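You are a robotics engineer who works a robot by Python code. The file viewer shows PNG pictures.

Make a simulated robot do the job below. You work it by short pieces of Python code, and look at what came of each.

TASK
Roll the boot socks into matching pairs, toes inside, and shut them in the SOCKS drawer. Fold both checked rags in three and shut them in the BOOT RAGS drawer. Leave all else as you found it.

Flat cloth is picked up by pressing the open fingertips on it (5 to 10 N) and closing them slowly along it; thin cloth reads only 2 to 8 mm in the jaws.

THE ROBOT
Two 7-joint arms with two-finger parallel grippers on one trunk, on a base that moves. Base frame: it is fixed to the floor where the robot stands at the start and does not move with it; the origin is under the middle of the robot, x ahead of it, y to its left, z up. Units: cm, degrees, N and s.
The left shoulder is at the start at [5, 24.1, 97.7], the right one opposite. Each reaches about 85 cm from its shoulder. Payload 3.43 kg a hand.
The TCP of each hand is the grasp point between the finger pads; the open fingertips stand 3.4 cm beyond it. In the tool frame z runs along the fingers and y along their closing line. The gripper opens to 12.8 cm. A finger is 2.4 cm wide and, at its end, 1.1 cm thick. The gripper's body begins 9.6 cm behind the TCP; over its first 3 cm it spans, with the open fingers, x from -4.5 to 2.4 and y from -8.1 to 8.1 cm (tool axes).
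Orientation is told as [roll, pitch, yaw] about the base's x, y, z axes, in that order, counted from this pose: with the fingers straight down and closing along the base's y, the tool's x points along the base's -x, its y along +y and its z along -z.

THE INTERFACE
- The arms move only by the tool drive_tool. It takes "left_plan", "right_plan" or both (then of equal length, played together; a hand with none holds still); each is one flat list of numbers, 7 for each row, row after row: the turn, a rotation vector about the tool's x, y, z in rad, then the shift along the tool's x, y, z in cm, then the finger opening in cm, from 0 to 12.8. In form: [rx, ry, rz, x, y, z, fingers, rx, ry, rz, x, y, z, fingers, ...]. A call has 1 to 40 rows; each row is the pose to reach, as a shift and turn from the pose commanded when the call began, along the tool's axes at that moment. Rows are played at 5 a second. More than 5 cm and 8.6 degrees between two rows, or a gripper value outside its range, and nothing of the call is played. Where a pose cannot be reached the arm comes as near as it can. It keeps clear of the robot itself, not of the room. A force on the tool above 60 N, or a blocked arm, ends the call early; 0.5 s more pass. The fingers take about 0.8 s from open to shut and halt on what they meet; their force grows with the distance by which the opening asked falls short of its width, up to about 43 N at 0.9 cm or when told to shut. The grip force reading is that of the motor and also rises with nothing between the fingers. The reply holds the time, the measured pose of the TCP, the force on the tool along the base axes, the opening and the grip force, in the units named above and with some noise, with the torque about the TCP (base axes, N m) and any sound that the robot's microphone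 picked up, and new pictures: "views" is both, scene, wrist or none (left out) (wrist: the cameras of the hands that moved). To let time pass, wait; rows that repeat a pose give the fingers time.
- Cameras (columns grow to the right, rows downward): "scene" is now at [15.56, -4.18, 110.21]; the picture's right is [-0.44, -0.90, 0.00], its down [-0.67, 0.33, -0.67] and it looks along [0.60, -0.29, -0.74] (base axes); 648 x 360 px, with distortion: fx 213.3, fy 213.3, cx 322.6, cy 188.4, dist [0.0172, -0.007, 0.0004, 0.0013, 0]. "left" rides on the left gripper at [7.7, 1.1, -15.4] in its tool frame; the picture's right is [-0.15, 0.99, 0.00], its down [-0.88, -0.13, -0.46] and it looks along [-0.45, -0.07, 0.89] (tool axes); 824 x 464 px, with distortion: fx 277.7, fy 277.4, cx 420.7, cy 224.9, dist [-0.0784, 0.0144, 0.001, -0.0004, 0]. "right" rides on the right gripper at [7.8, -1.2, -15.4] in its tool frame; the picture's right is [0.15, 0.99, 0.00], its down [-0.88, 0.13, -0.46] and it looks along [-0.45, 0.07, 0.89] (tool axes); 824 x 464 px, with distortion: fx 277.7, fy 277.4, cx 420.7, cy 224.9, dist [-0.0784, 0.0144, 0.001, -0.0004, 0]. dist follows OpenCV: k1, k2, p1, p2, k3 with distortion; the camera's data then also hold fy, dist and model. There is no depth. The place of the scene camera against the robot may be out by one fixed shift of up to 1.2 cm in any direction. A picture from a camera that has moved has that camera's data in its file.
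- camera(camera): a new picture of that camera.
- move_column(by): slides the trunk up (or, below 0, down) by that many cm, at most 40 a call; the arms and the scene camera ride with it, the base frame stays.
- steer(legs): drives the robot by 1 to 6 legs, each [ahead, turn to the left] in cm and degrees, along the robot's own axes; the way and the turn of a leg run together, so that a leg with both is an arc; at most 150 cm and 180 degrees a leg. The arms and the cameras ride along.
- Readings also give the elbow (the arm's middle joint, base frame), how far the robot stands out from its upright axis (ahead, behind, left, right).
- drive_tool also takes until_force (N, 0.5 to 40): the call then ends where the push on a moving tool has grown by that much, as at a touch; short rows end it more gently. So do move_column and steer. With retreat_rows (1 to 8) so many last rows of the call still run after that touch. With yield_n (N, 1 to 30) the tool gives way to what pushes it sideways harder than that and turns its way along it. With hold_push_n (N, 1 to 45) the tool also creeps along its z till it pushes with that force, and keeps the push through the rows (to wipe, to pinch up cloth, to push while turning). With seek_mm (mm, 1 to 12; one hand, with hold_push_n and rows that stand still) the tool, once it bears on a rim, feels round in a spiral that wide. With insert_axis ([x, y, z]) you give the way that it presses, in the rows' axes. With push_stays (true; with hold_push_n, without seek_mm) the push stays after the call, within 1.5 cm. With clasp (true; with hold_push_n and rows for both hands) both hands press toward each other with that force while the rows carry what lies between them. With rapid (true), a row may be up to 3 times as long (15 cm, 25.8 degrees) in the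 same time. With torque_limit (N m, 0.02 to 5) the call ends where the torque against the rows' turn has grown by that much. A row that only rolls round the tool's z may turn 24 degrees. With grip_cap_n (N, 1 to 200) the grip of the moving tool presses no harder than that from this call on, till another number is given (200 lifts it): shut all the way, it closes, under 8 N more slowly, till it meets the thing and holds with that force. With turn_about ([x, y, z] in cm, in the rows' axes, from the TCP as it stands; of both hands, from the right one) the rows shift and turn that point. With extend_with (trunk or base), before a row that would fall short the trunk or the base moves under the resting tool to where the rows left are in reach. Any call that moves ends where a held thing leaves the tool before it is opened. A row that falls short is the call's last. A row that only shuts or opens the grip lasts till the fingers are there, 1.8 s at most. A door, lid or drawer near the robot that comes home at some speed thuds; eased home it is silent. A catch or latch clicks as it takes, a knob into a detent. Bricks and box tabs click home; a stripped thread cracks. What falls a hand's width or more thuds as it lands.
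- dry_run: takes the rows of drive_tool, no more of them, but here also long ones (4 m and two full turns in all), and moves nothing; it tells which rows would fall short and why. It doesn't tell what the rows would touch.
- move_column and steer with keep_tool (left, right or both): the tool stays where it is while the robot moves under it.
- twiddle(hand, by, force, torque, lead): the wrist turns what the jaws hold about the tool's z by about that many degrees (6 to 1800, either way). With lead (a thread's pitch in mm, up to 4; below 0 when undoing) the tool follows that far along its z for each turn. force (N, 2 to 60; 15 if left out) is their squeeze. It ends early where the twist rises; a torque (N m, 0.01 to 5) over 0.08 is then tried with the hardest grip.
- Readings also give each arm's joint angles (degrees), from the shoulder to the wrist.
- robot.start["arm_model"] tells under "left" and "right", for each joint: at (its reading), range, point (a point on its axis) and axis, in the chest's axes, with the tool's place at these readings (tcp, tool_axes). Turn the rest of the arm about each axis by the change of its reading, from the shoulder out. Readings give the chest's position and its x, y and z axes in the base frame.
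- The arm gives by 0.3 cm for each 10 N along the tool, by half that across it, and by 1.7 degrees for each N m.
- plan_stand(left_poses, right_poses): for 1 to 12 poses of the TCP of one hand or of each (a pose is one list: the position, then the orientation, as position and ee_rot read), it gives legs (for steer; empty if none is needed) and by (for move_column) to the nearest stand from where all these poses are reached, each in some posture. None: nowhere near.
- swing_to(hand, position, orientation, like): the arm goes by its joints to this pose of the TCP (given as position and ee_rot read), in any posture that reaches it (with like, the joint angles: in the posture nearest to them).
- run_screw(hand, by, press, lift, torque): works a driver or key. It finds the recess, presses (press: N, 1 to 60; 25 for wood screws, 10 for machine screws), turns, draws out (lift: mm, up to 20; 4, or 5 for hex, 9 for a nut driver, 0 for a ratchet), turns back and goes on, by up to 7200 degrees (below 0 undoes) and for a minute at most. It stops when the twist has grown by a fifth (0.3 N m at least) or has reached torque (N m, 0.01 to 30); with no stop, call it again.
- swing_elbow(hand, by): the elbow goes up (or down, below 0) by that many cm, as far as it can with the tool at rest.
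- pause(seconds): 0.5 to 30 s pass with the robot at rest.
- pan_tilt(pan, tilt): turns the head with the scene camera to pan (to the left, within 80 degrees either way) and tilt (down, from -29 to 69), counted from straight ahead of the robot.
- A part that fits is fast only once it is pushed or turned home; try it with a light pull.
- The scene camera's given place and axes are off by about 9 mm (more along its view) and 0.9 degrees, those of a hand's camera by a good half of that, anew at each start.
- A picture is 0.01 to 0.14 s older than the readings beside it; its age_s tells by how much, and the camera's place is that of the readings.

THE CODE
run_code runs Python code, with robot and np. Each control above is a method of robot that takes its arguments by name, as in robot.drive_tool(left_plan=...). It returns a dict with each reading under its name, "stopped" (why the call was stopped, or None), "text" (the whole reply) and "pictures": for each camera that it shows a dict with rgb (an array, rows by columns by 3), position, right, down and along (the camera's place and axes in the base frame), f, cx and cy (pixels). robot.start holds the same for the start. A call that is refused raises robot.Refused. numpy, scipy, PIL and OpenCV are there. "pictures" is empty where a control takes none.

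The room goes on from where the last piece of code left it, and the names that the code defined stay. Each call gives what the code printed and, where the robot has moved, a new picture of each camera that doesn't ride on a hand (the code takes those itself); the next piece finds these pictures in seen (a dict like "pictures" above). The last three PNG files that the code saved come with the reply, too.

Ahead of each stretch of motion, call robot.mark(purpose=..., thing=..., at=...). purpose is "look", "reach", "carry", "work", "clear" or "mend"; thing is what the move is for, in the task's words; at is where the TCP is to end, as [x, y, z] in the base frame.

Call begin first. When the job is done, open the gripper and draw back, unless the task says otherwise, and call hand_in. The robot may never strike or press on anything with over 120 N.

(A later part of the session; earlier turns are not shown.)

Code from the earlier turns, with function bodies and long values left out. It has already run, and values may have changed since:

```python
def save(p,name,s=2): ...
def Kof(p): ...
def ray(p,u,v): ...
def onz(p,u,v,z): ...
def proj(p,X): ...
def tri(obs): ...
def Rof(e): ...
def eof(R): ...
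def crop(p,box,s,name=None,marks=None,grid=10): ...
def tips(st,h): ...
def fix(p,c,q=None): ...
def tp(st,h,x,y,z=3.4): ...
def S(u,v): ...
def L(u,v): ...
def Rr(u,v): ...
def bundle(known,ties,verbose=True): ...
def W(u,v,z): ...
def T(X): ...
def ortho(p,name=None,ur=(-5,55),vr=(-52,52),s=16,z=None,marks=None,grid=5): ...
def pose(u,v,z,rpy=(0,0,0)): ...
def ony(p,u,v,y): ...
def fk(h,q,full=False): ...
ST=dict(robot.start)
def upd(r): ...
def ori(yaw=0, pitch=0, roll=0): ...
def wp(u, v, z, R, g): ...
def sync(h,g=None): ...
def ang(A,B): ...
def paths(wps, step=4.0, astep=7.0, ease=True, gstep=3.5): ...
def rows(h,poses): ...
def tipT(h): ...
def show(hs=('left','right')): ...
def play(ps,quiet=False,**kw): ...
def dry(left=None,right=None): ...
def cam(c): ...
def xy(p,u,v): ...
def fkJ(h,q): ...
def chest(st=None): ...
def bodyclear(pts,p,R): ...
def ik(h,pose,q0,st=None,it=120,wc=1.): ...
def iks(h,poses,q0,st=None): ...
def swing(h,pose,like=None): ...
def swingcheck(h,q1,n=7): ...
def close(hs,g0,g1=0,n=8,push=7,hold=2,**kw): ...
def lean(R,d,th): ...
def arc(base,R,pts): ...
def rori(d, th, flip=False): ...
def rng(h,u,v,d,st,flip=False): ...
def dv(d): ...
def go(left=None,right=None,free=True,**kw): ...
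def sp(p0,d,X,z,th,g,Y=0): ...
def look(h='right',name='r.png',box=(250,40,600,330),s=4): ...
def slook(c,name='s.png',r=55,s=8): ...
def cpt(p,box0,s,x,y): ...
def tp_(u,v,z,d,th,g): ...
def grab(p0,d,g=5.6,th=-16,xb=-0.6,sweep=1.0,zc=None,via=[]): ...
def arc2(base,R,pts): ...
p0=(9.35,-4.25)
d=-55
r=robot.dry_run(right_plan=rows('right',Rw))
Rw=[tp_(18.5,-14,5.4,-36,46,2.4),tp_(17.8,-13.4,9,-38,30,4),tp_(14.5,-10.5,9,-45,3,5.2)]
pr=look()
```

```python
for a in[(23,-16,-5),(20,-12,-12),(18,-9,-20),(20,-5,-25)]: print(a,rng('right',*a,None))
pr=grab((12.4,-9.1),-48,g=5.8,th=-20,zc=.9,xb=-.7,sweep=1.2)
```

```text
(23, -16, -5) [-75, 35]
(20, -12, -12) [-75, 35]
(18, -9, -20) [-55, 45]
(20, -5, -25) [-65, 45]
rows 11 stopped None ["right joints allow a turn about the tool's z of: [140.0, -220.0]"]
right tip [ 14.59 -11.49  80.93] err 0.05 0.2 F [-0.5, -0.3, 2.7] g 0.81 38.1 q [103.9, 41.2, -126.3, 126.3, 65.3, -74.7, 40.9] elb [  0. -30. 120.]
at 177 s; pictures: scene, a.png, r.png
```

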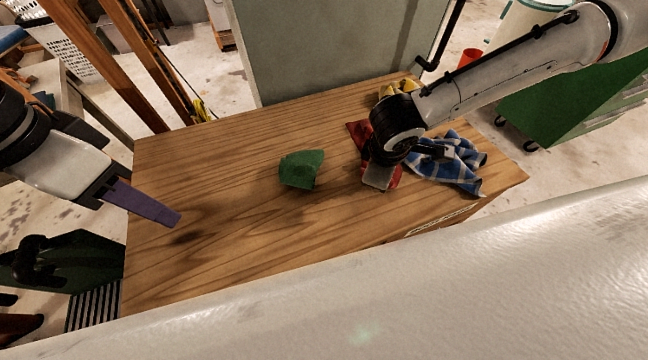

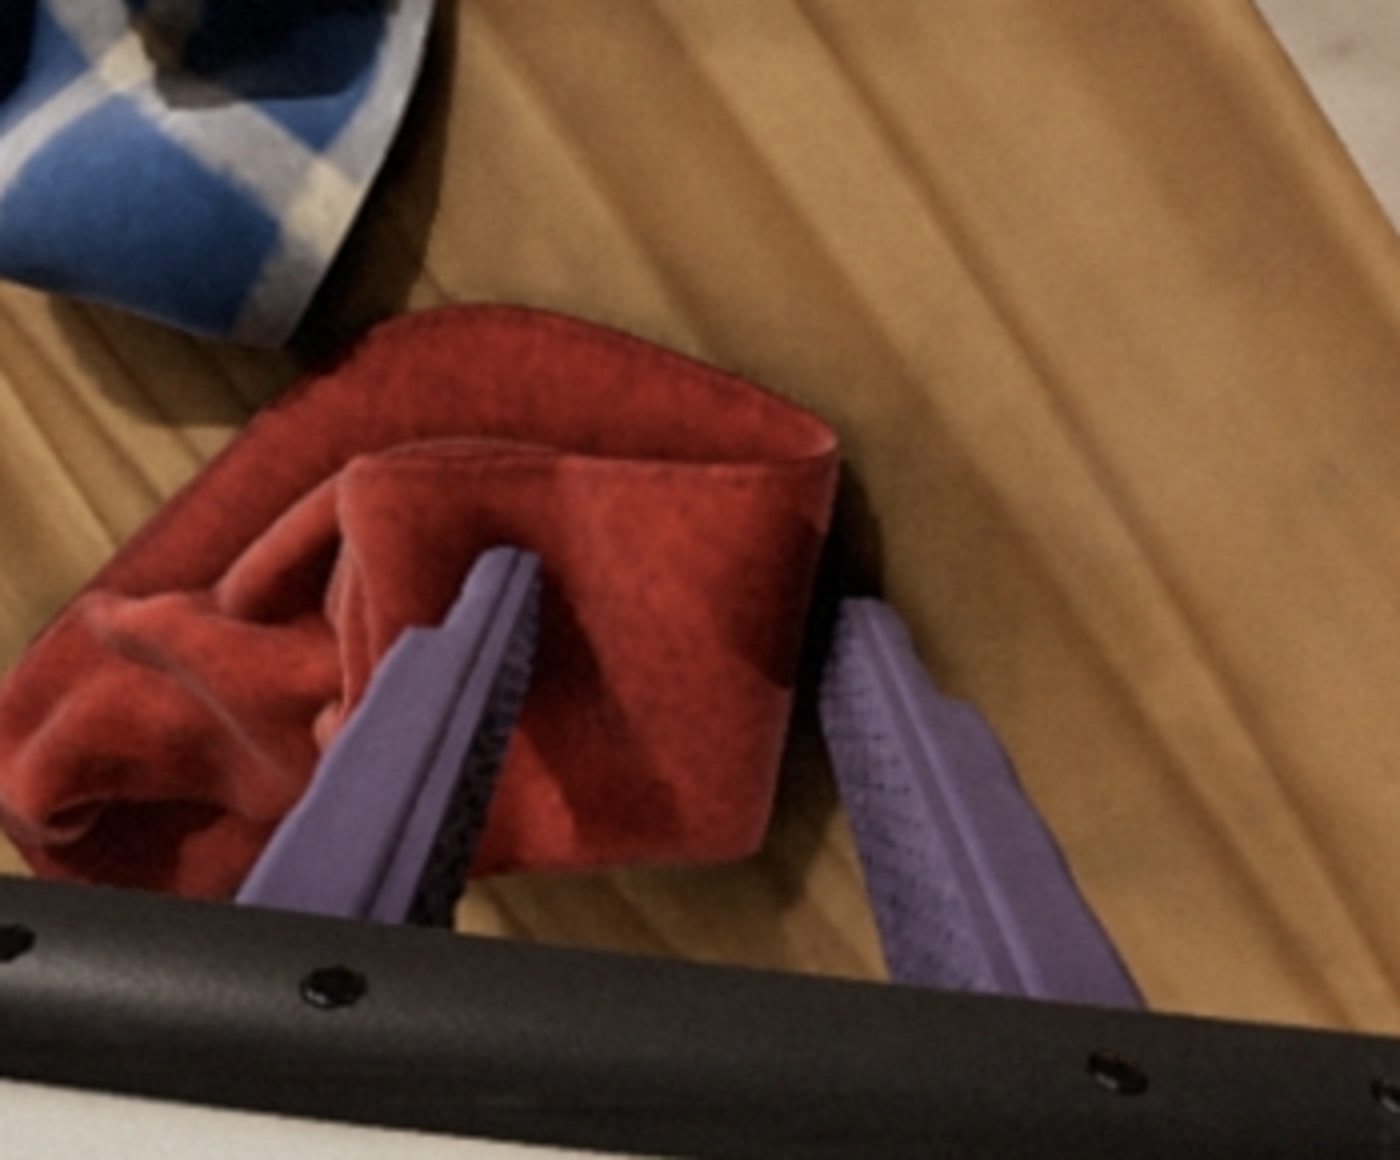

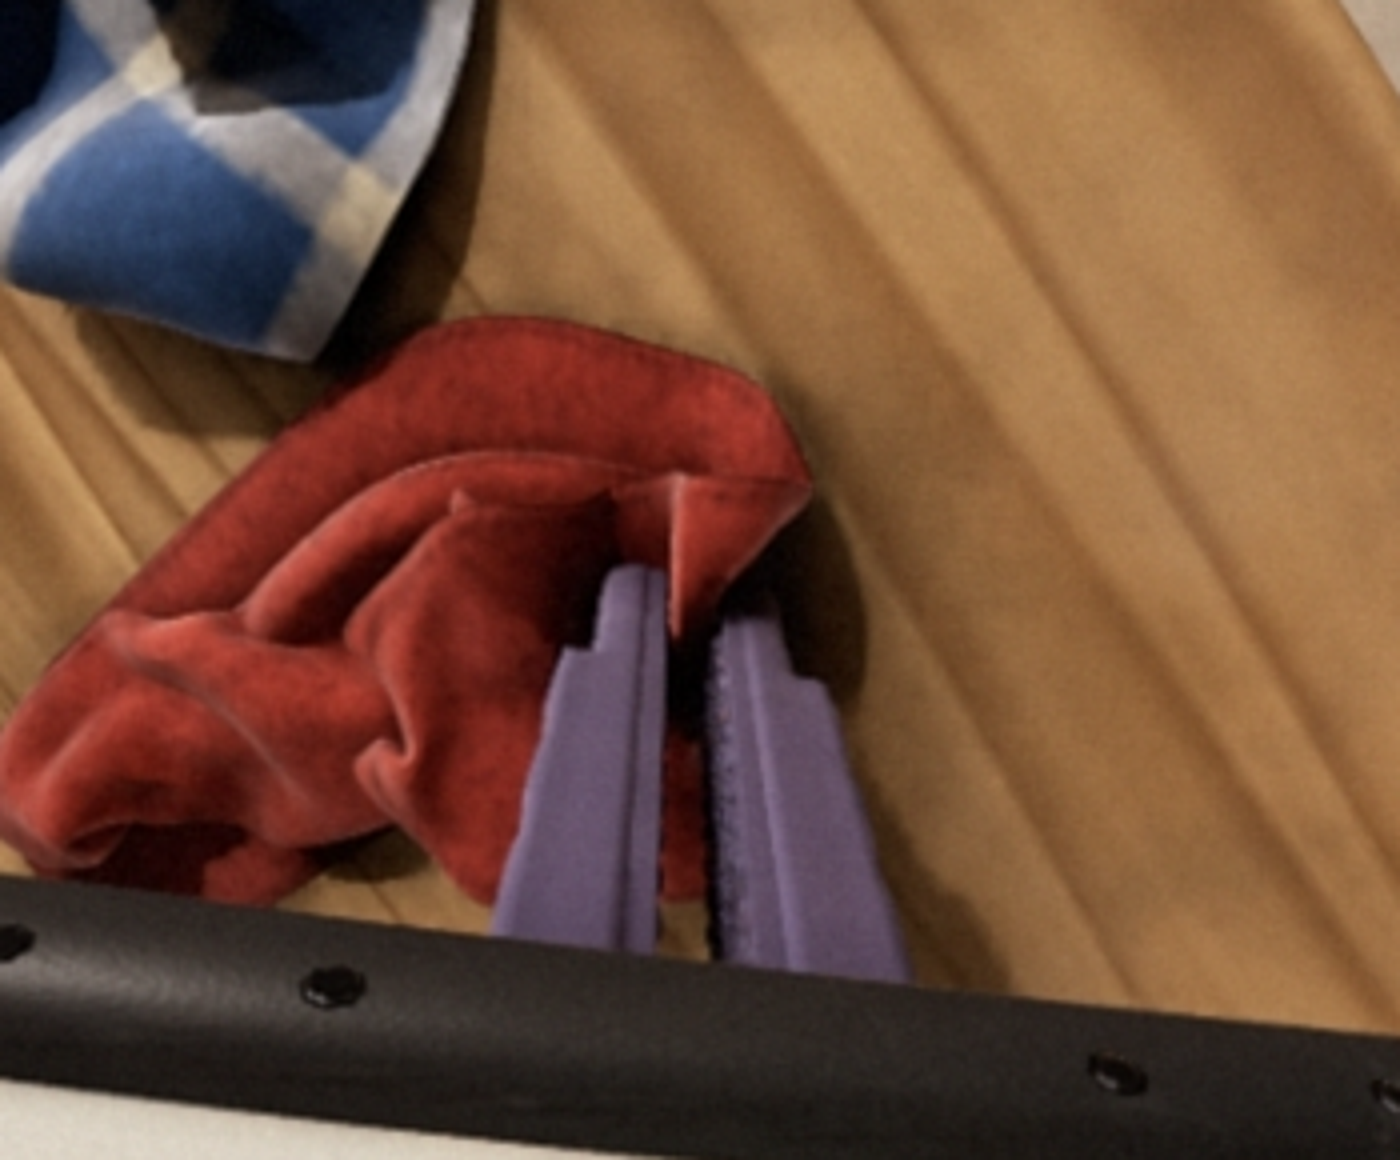

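```python
Rw=[tp_(14.0,-10.6,2.2,-48,-14,0),tp_(11,-5.5,3.2,-50,-4,0),tp_(10.5,-3.5,5.2,-48,10,0),tp_(12,-4.5,6.6,-40,24,0)]
dry(right=Rw)
robot.mark(purpose='work',thing='roll the red socks, third turn',at=list(tp_(18,-8,4,-22,48,0)[0]))
go(right=Rw,step=1.6,astep=6.5)
pr=look();ps=slook((15,-8,82))
ortho(pr,'o.png',ur=(2,36),vr=(-22,6),s=28,z=81)
```

```text
every row is in reach
rows 11 stopped None ["right joints allow a turn about the tool's z of: [200.0, -170.0]"]
right tip [11.99 -4.49 86.56] err 0.04 0.6 F [-0.3, 0.8, 1.4] g 0.76 35.4 q [98.3, 46.1, -109.4, 101.6, 117.2, -78.0, -8.2] elb [ -1. -31. 119.]
at 182 s; pictures: scene, r.png, s.png, o.png
```

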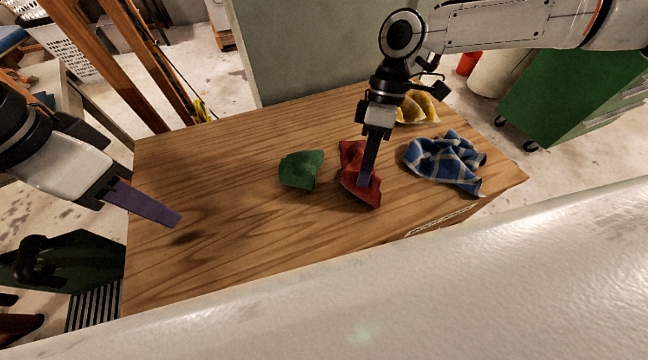

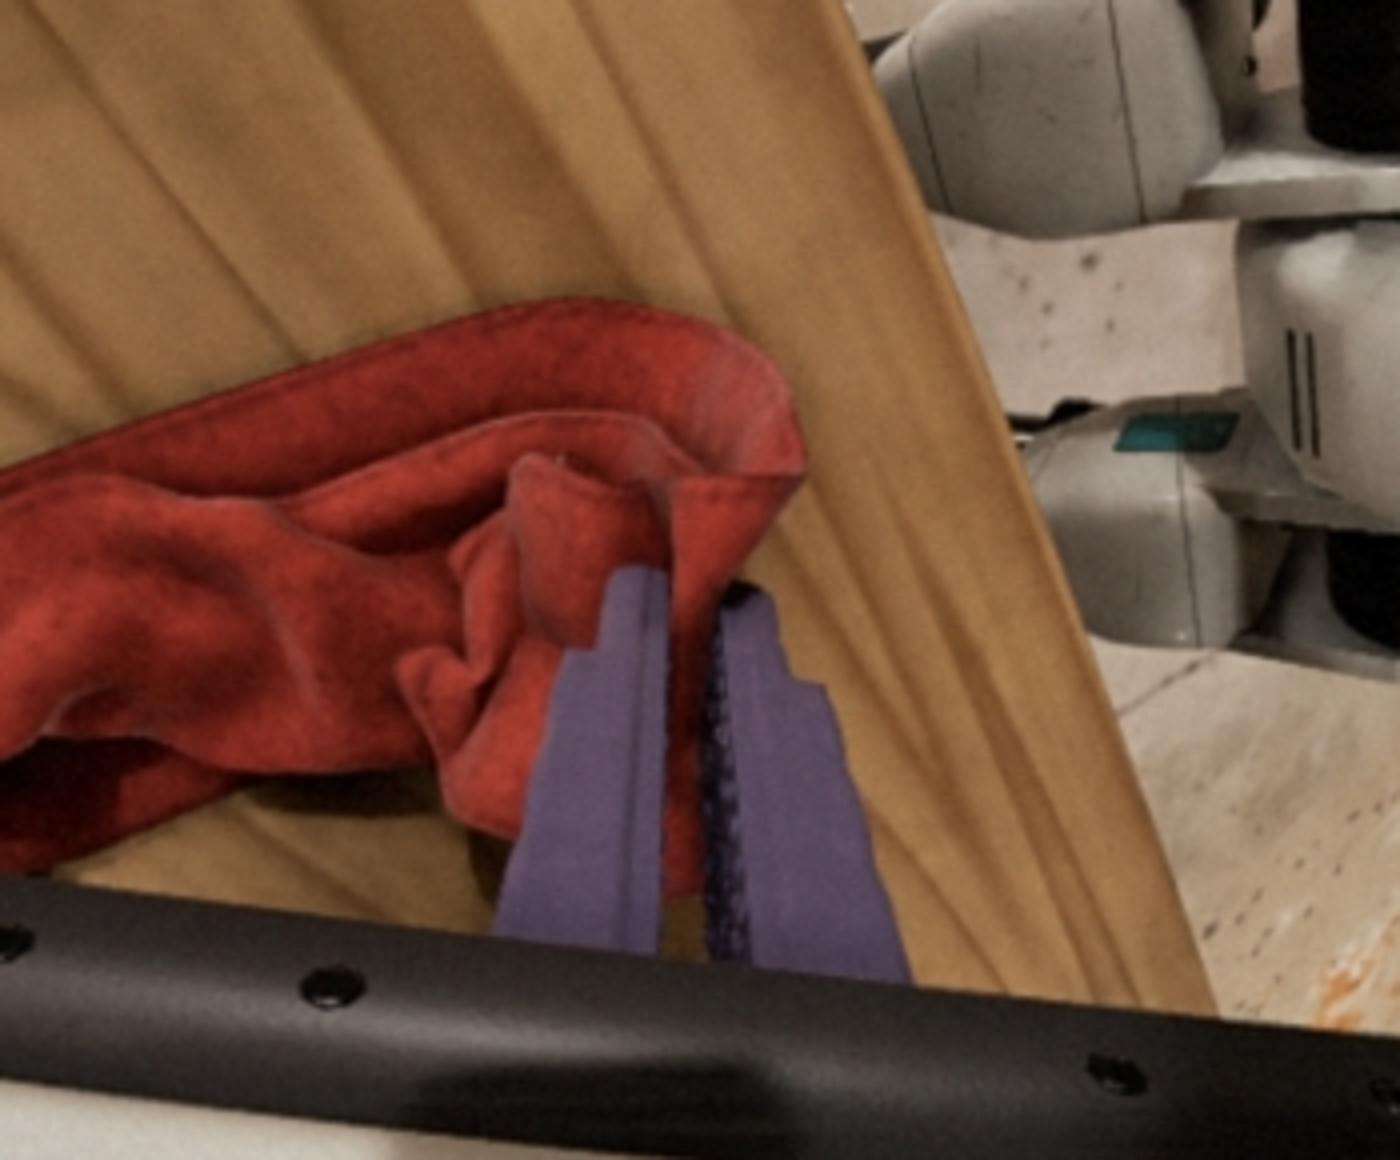

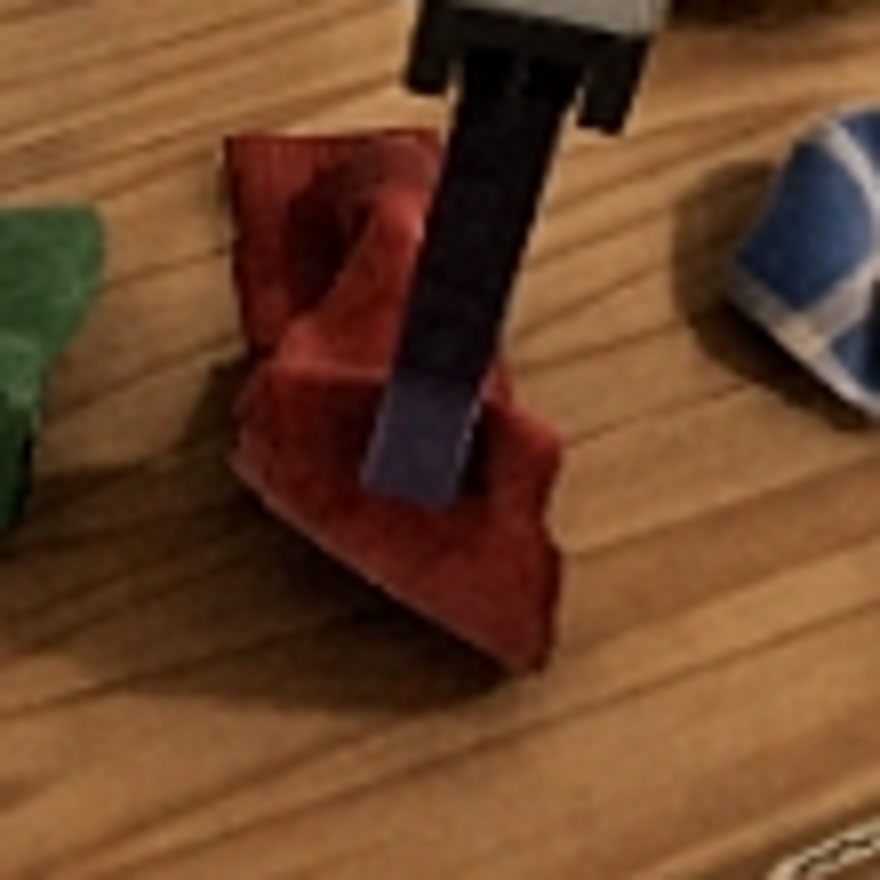

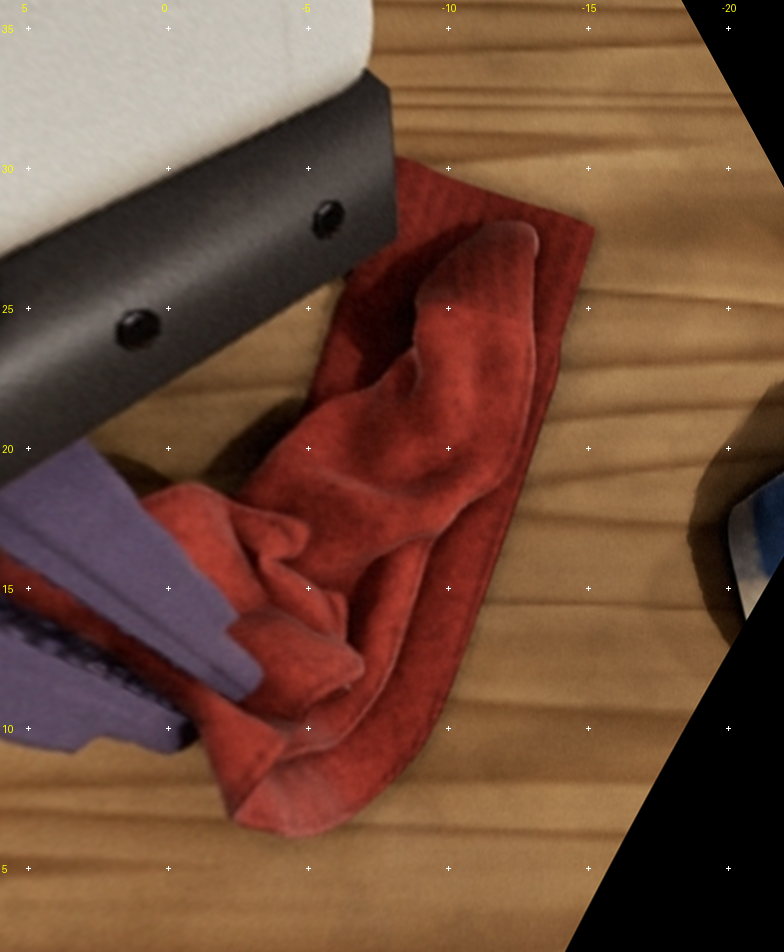

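```python
robot.mark(purpose='mend',thing='slipped toe of the lower red sock',at=list(tp_(14,-8,9,-50,25,3.5)[0]))
go(right=[tp_(10.3,-3.0,5.0,-48,8,0),tp_(9.0,-1.6,2.6,-55,-10,0),tp_(8.8,-1.3,1.5,-58,-18,0)],step=1.5,quiet=True)
go(right=[tp_(8.6,-1.0,1.7,-58,-18,3.6)],hold=2,quiet=True)
go(right=[tp_(8.4,-0.8,6,-58,-12,3.6),tp_(12,-5.5,9,-55,20,3.6)],step=2.5)
pr=look();ps=slook((14,-6,82))
ortho(pr,'o.png',ur=(0,34),vr=(-20,8),s=28,z=81.5)
```

```text
rows 8 stopped None ["right joints allow a turn about the tool's z of: [180.0, -180.0]"]
right tip [11.97 -5.5  89.07] err 0.07 0.2 F [0.5, 1.4, 1.9] g 3.59 0.0 q [102.4, 52.8, -108.3, 109.0, 114.7, -76.0, 8.2] elb [ -4. -34. 120.]
at 188 s; pictures: scene, r.png, s.png, o.png
```

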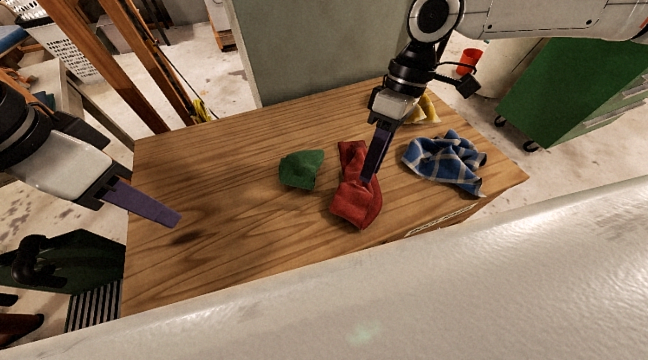

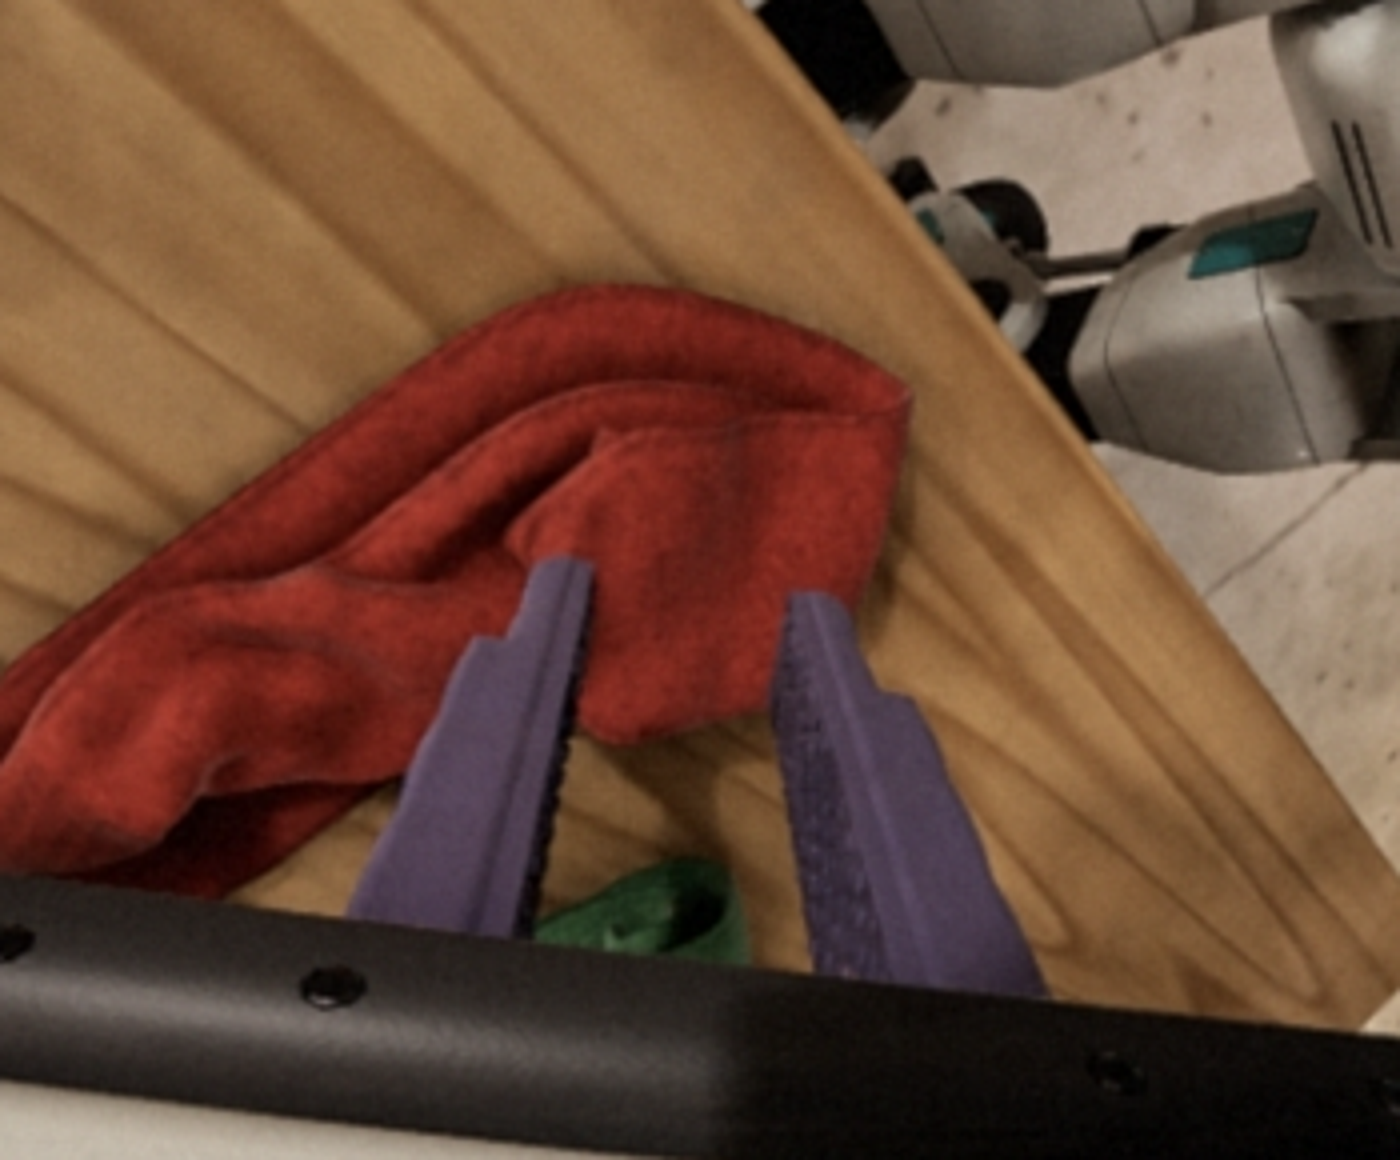

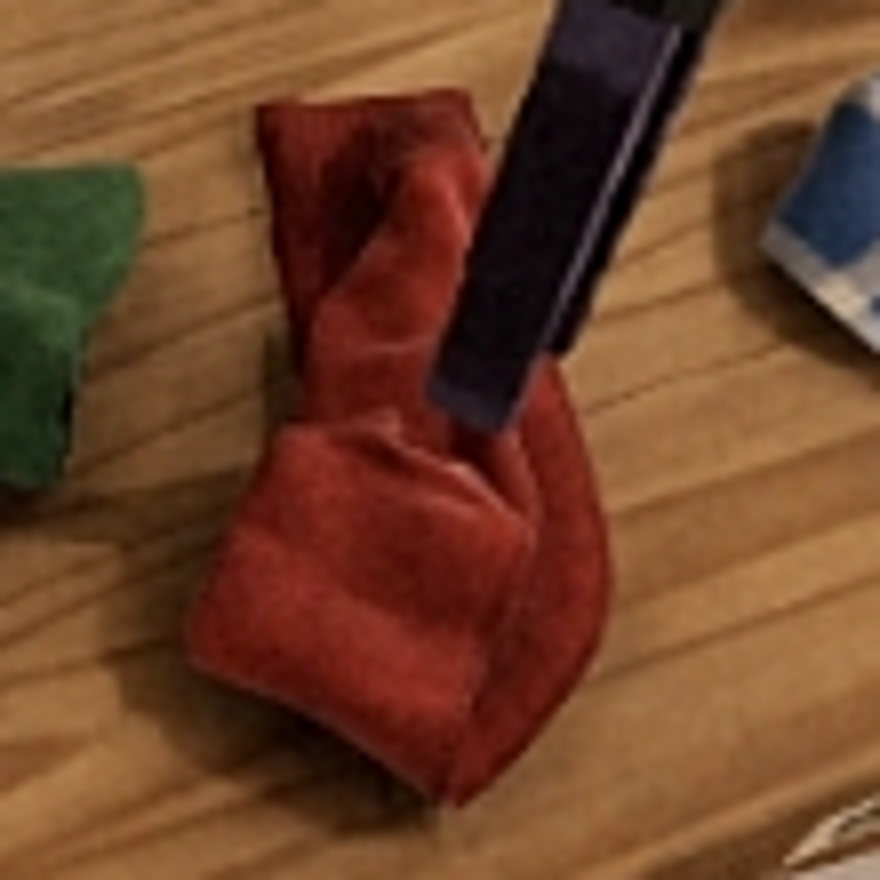

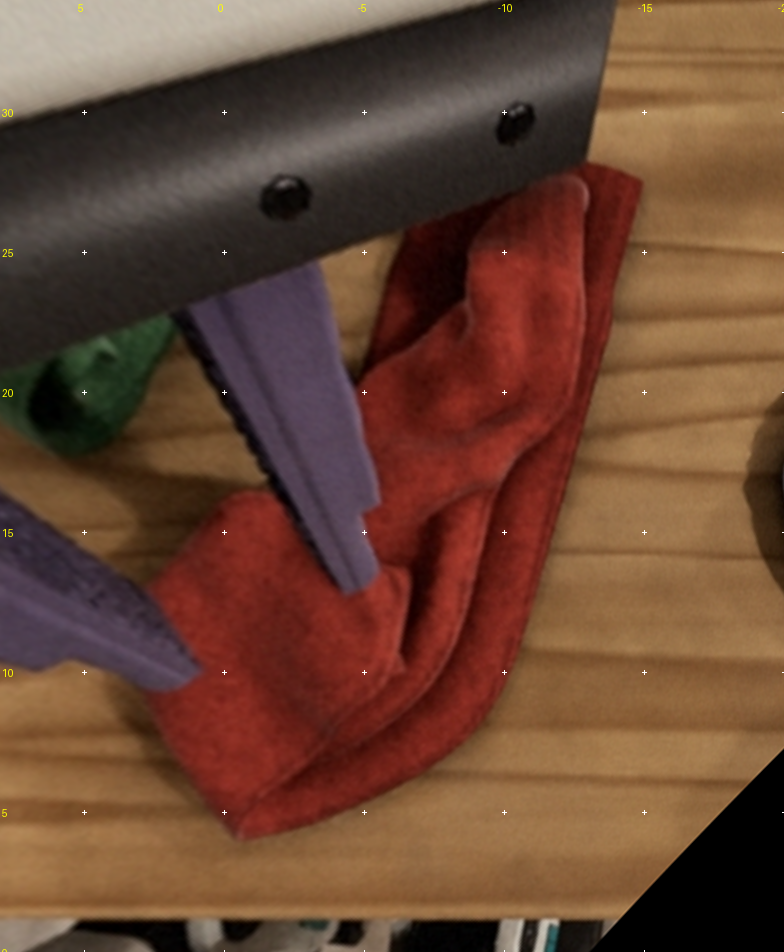

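```python
u0,v0=proj(ps,W(14,-6,82))[0].astype(int)-55
for a,b in(((462,468),(508,535)),((530,520),(603,432)),((278,432),(615,742)),((455,805),(912,392))):
    X_,e=tri([cpt(ps,(u0,v0),8,*a),cpt(pr,(250,40),4,*b)]);print(T(X_),e)
p0=(14.6,-5.0);d=-45
Rw=[sp(p0,d,3.5,7,42,3.4),sp(p0,d,2.2,3.6,50,3.4)]
r=robot.dry_run(right_plan=rows('right',Rw));print(r['text'])
if 'fall short' not in r['text']:
    go(right=Rw,step=2)
    pr=look();ps=slook((14,-6,82))
```

```text
[13.53 -6.46 81.25] [0.04, 0.04]
[10.23 -6.82 82.84] [0.16, 0.16]
[16.03 -1.18 82.82] [0.06, 0.06]
[ 3.85 -0.76 81.7 ] [0.24, 0.24]
every row is in reach
rows 7 stopped None ["right joints allow a turn about the tool's z of: [220.0, -140.0]"]
right tip [16.19 -6.57 83.55] err 0.06 0.3 F [0.2, 1.3, 3.2] g 3.59 0.0 q [80.8, 34.2, -103.9, 56.6, 136.4, -97.9, -34.2] elb [  3. -27. 111.]
at 189 s; pictures: scene, r.png, s.png
```

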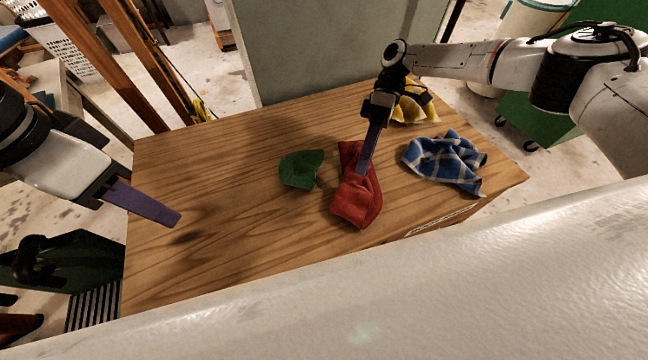

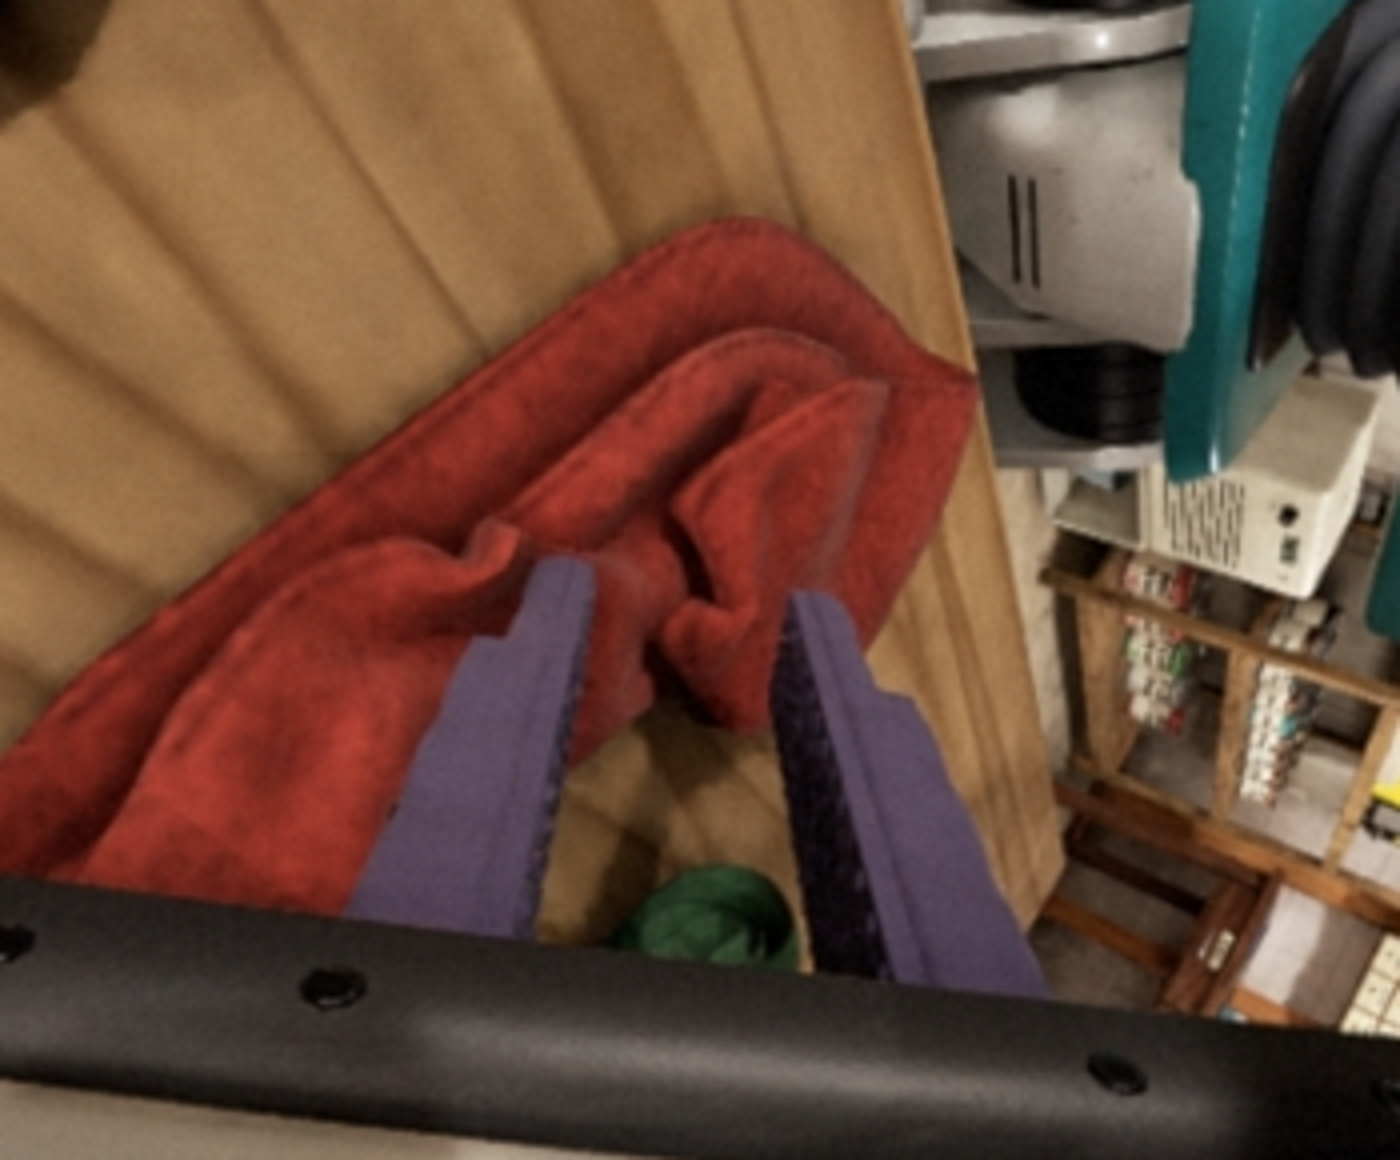

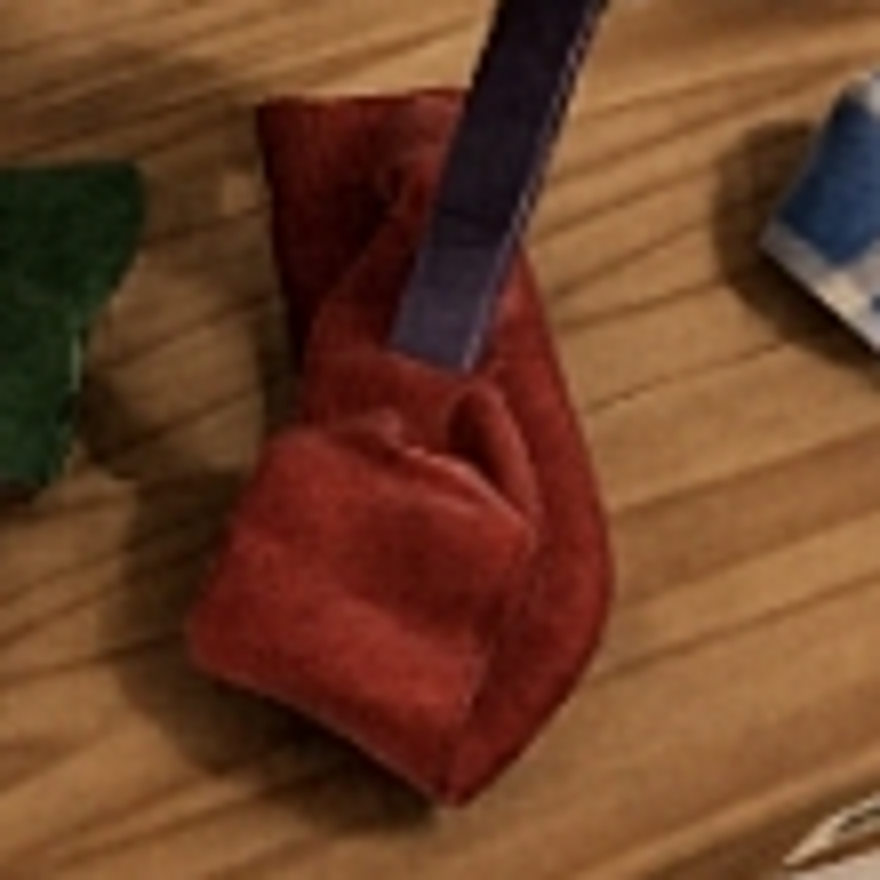

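```python
go(right=[sp(p0,d,0.5,3.5,52,3.4,Y=0.2),sp(p0,d,-3.2,3.4,54,3.4,Y=0.3)],step=1)
pr=look();ps=slook((14,-6,82))
```

```text
rows 7 stopped None ["right joints allow a turn about the tool's z of: [210.0, -150.0]"]
right tip [12.54 -2.57 83.37] err 0.04 0.5 F [0.2, 0.8, 2.7] g 3.59 0.1 q [79.7, 37.4, -104.5, 68.8, 138.9, -91.4, -29.2] elb [  2. -28. 111.]
at 191 s; pictures: scene, r.png, s.png
```

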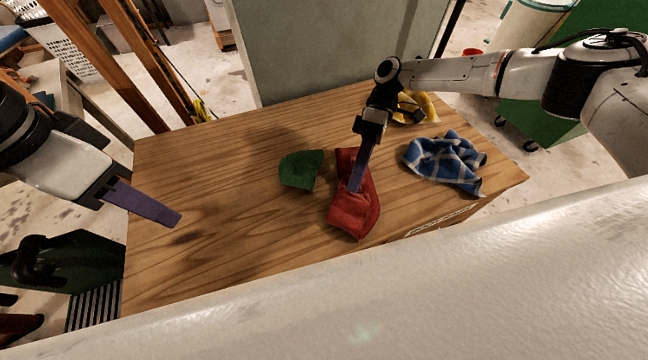

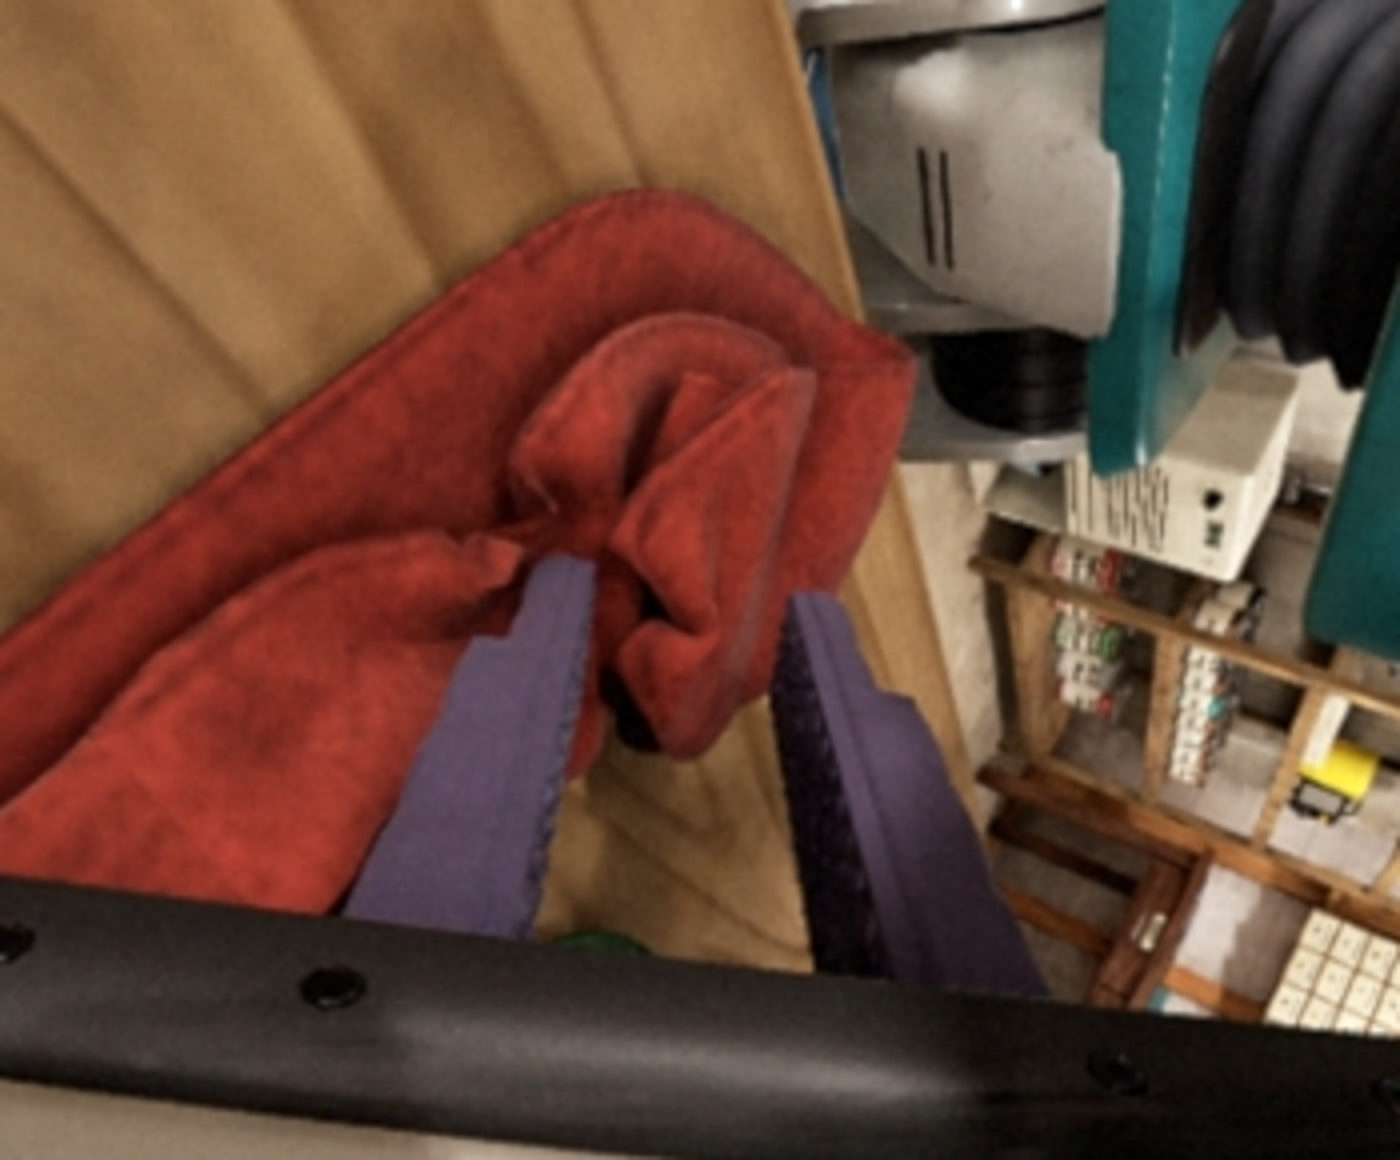

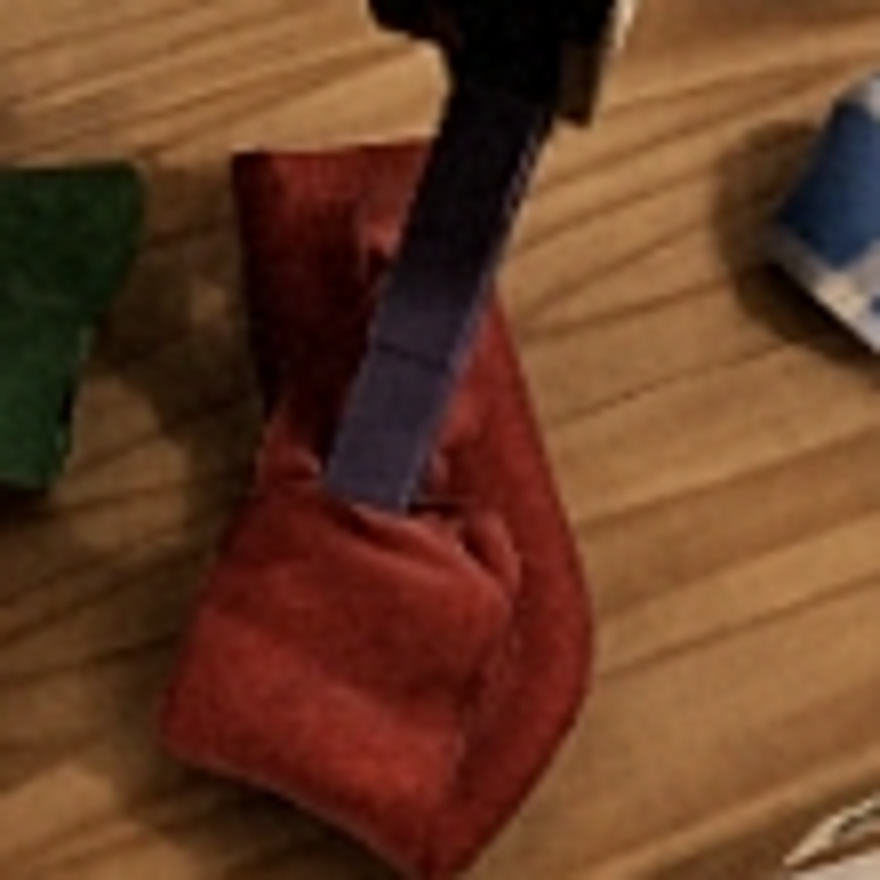

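```python
go(right=[sp(p0,d,1.0,3.4,52,3.4,Y=0.9),sp(p0,d,3.2,3.5,49,3.4,Y=1.8)],step=1,quiet=True)
go(right=[sp(p0,d,4,7,38,4,Y=1.8),tp_(10.5,-2,10,-50,0,5.4)],step=2.5)
pr=look(box=(220,40,570,330));ps=slook((14,-6,82))
ortho(pr,'o.png',ur=(-2,34),vr=(-20,8),s=28,z=81.5)
```

```text
rows 9 stopped None ["right joints allow a turn about the tool's z of: [150.0, -200.0]"]
right tip [10.55 -2.   89.98] err 0.04 0.3 F [0.3, 0.1, 1.1] g 5.37 0.1 q [113.4, 39.8, -113.6, 124.5, 100.3, -73.5, 32.3] elb [ -0. -29. 125.]
at 195 s; pictures: scene, r.png, s.png, o.png
```

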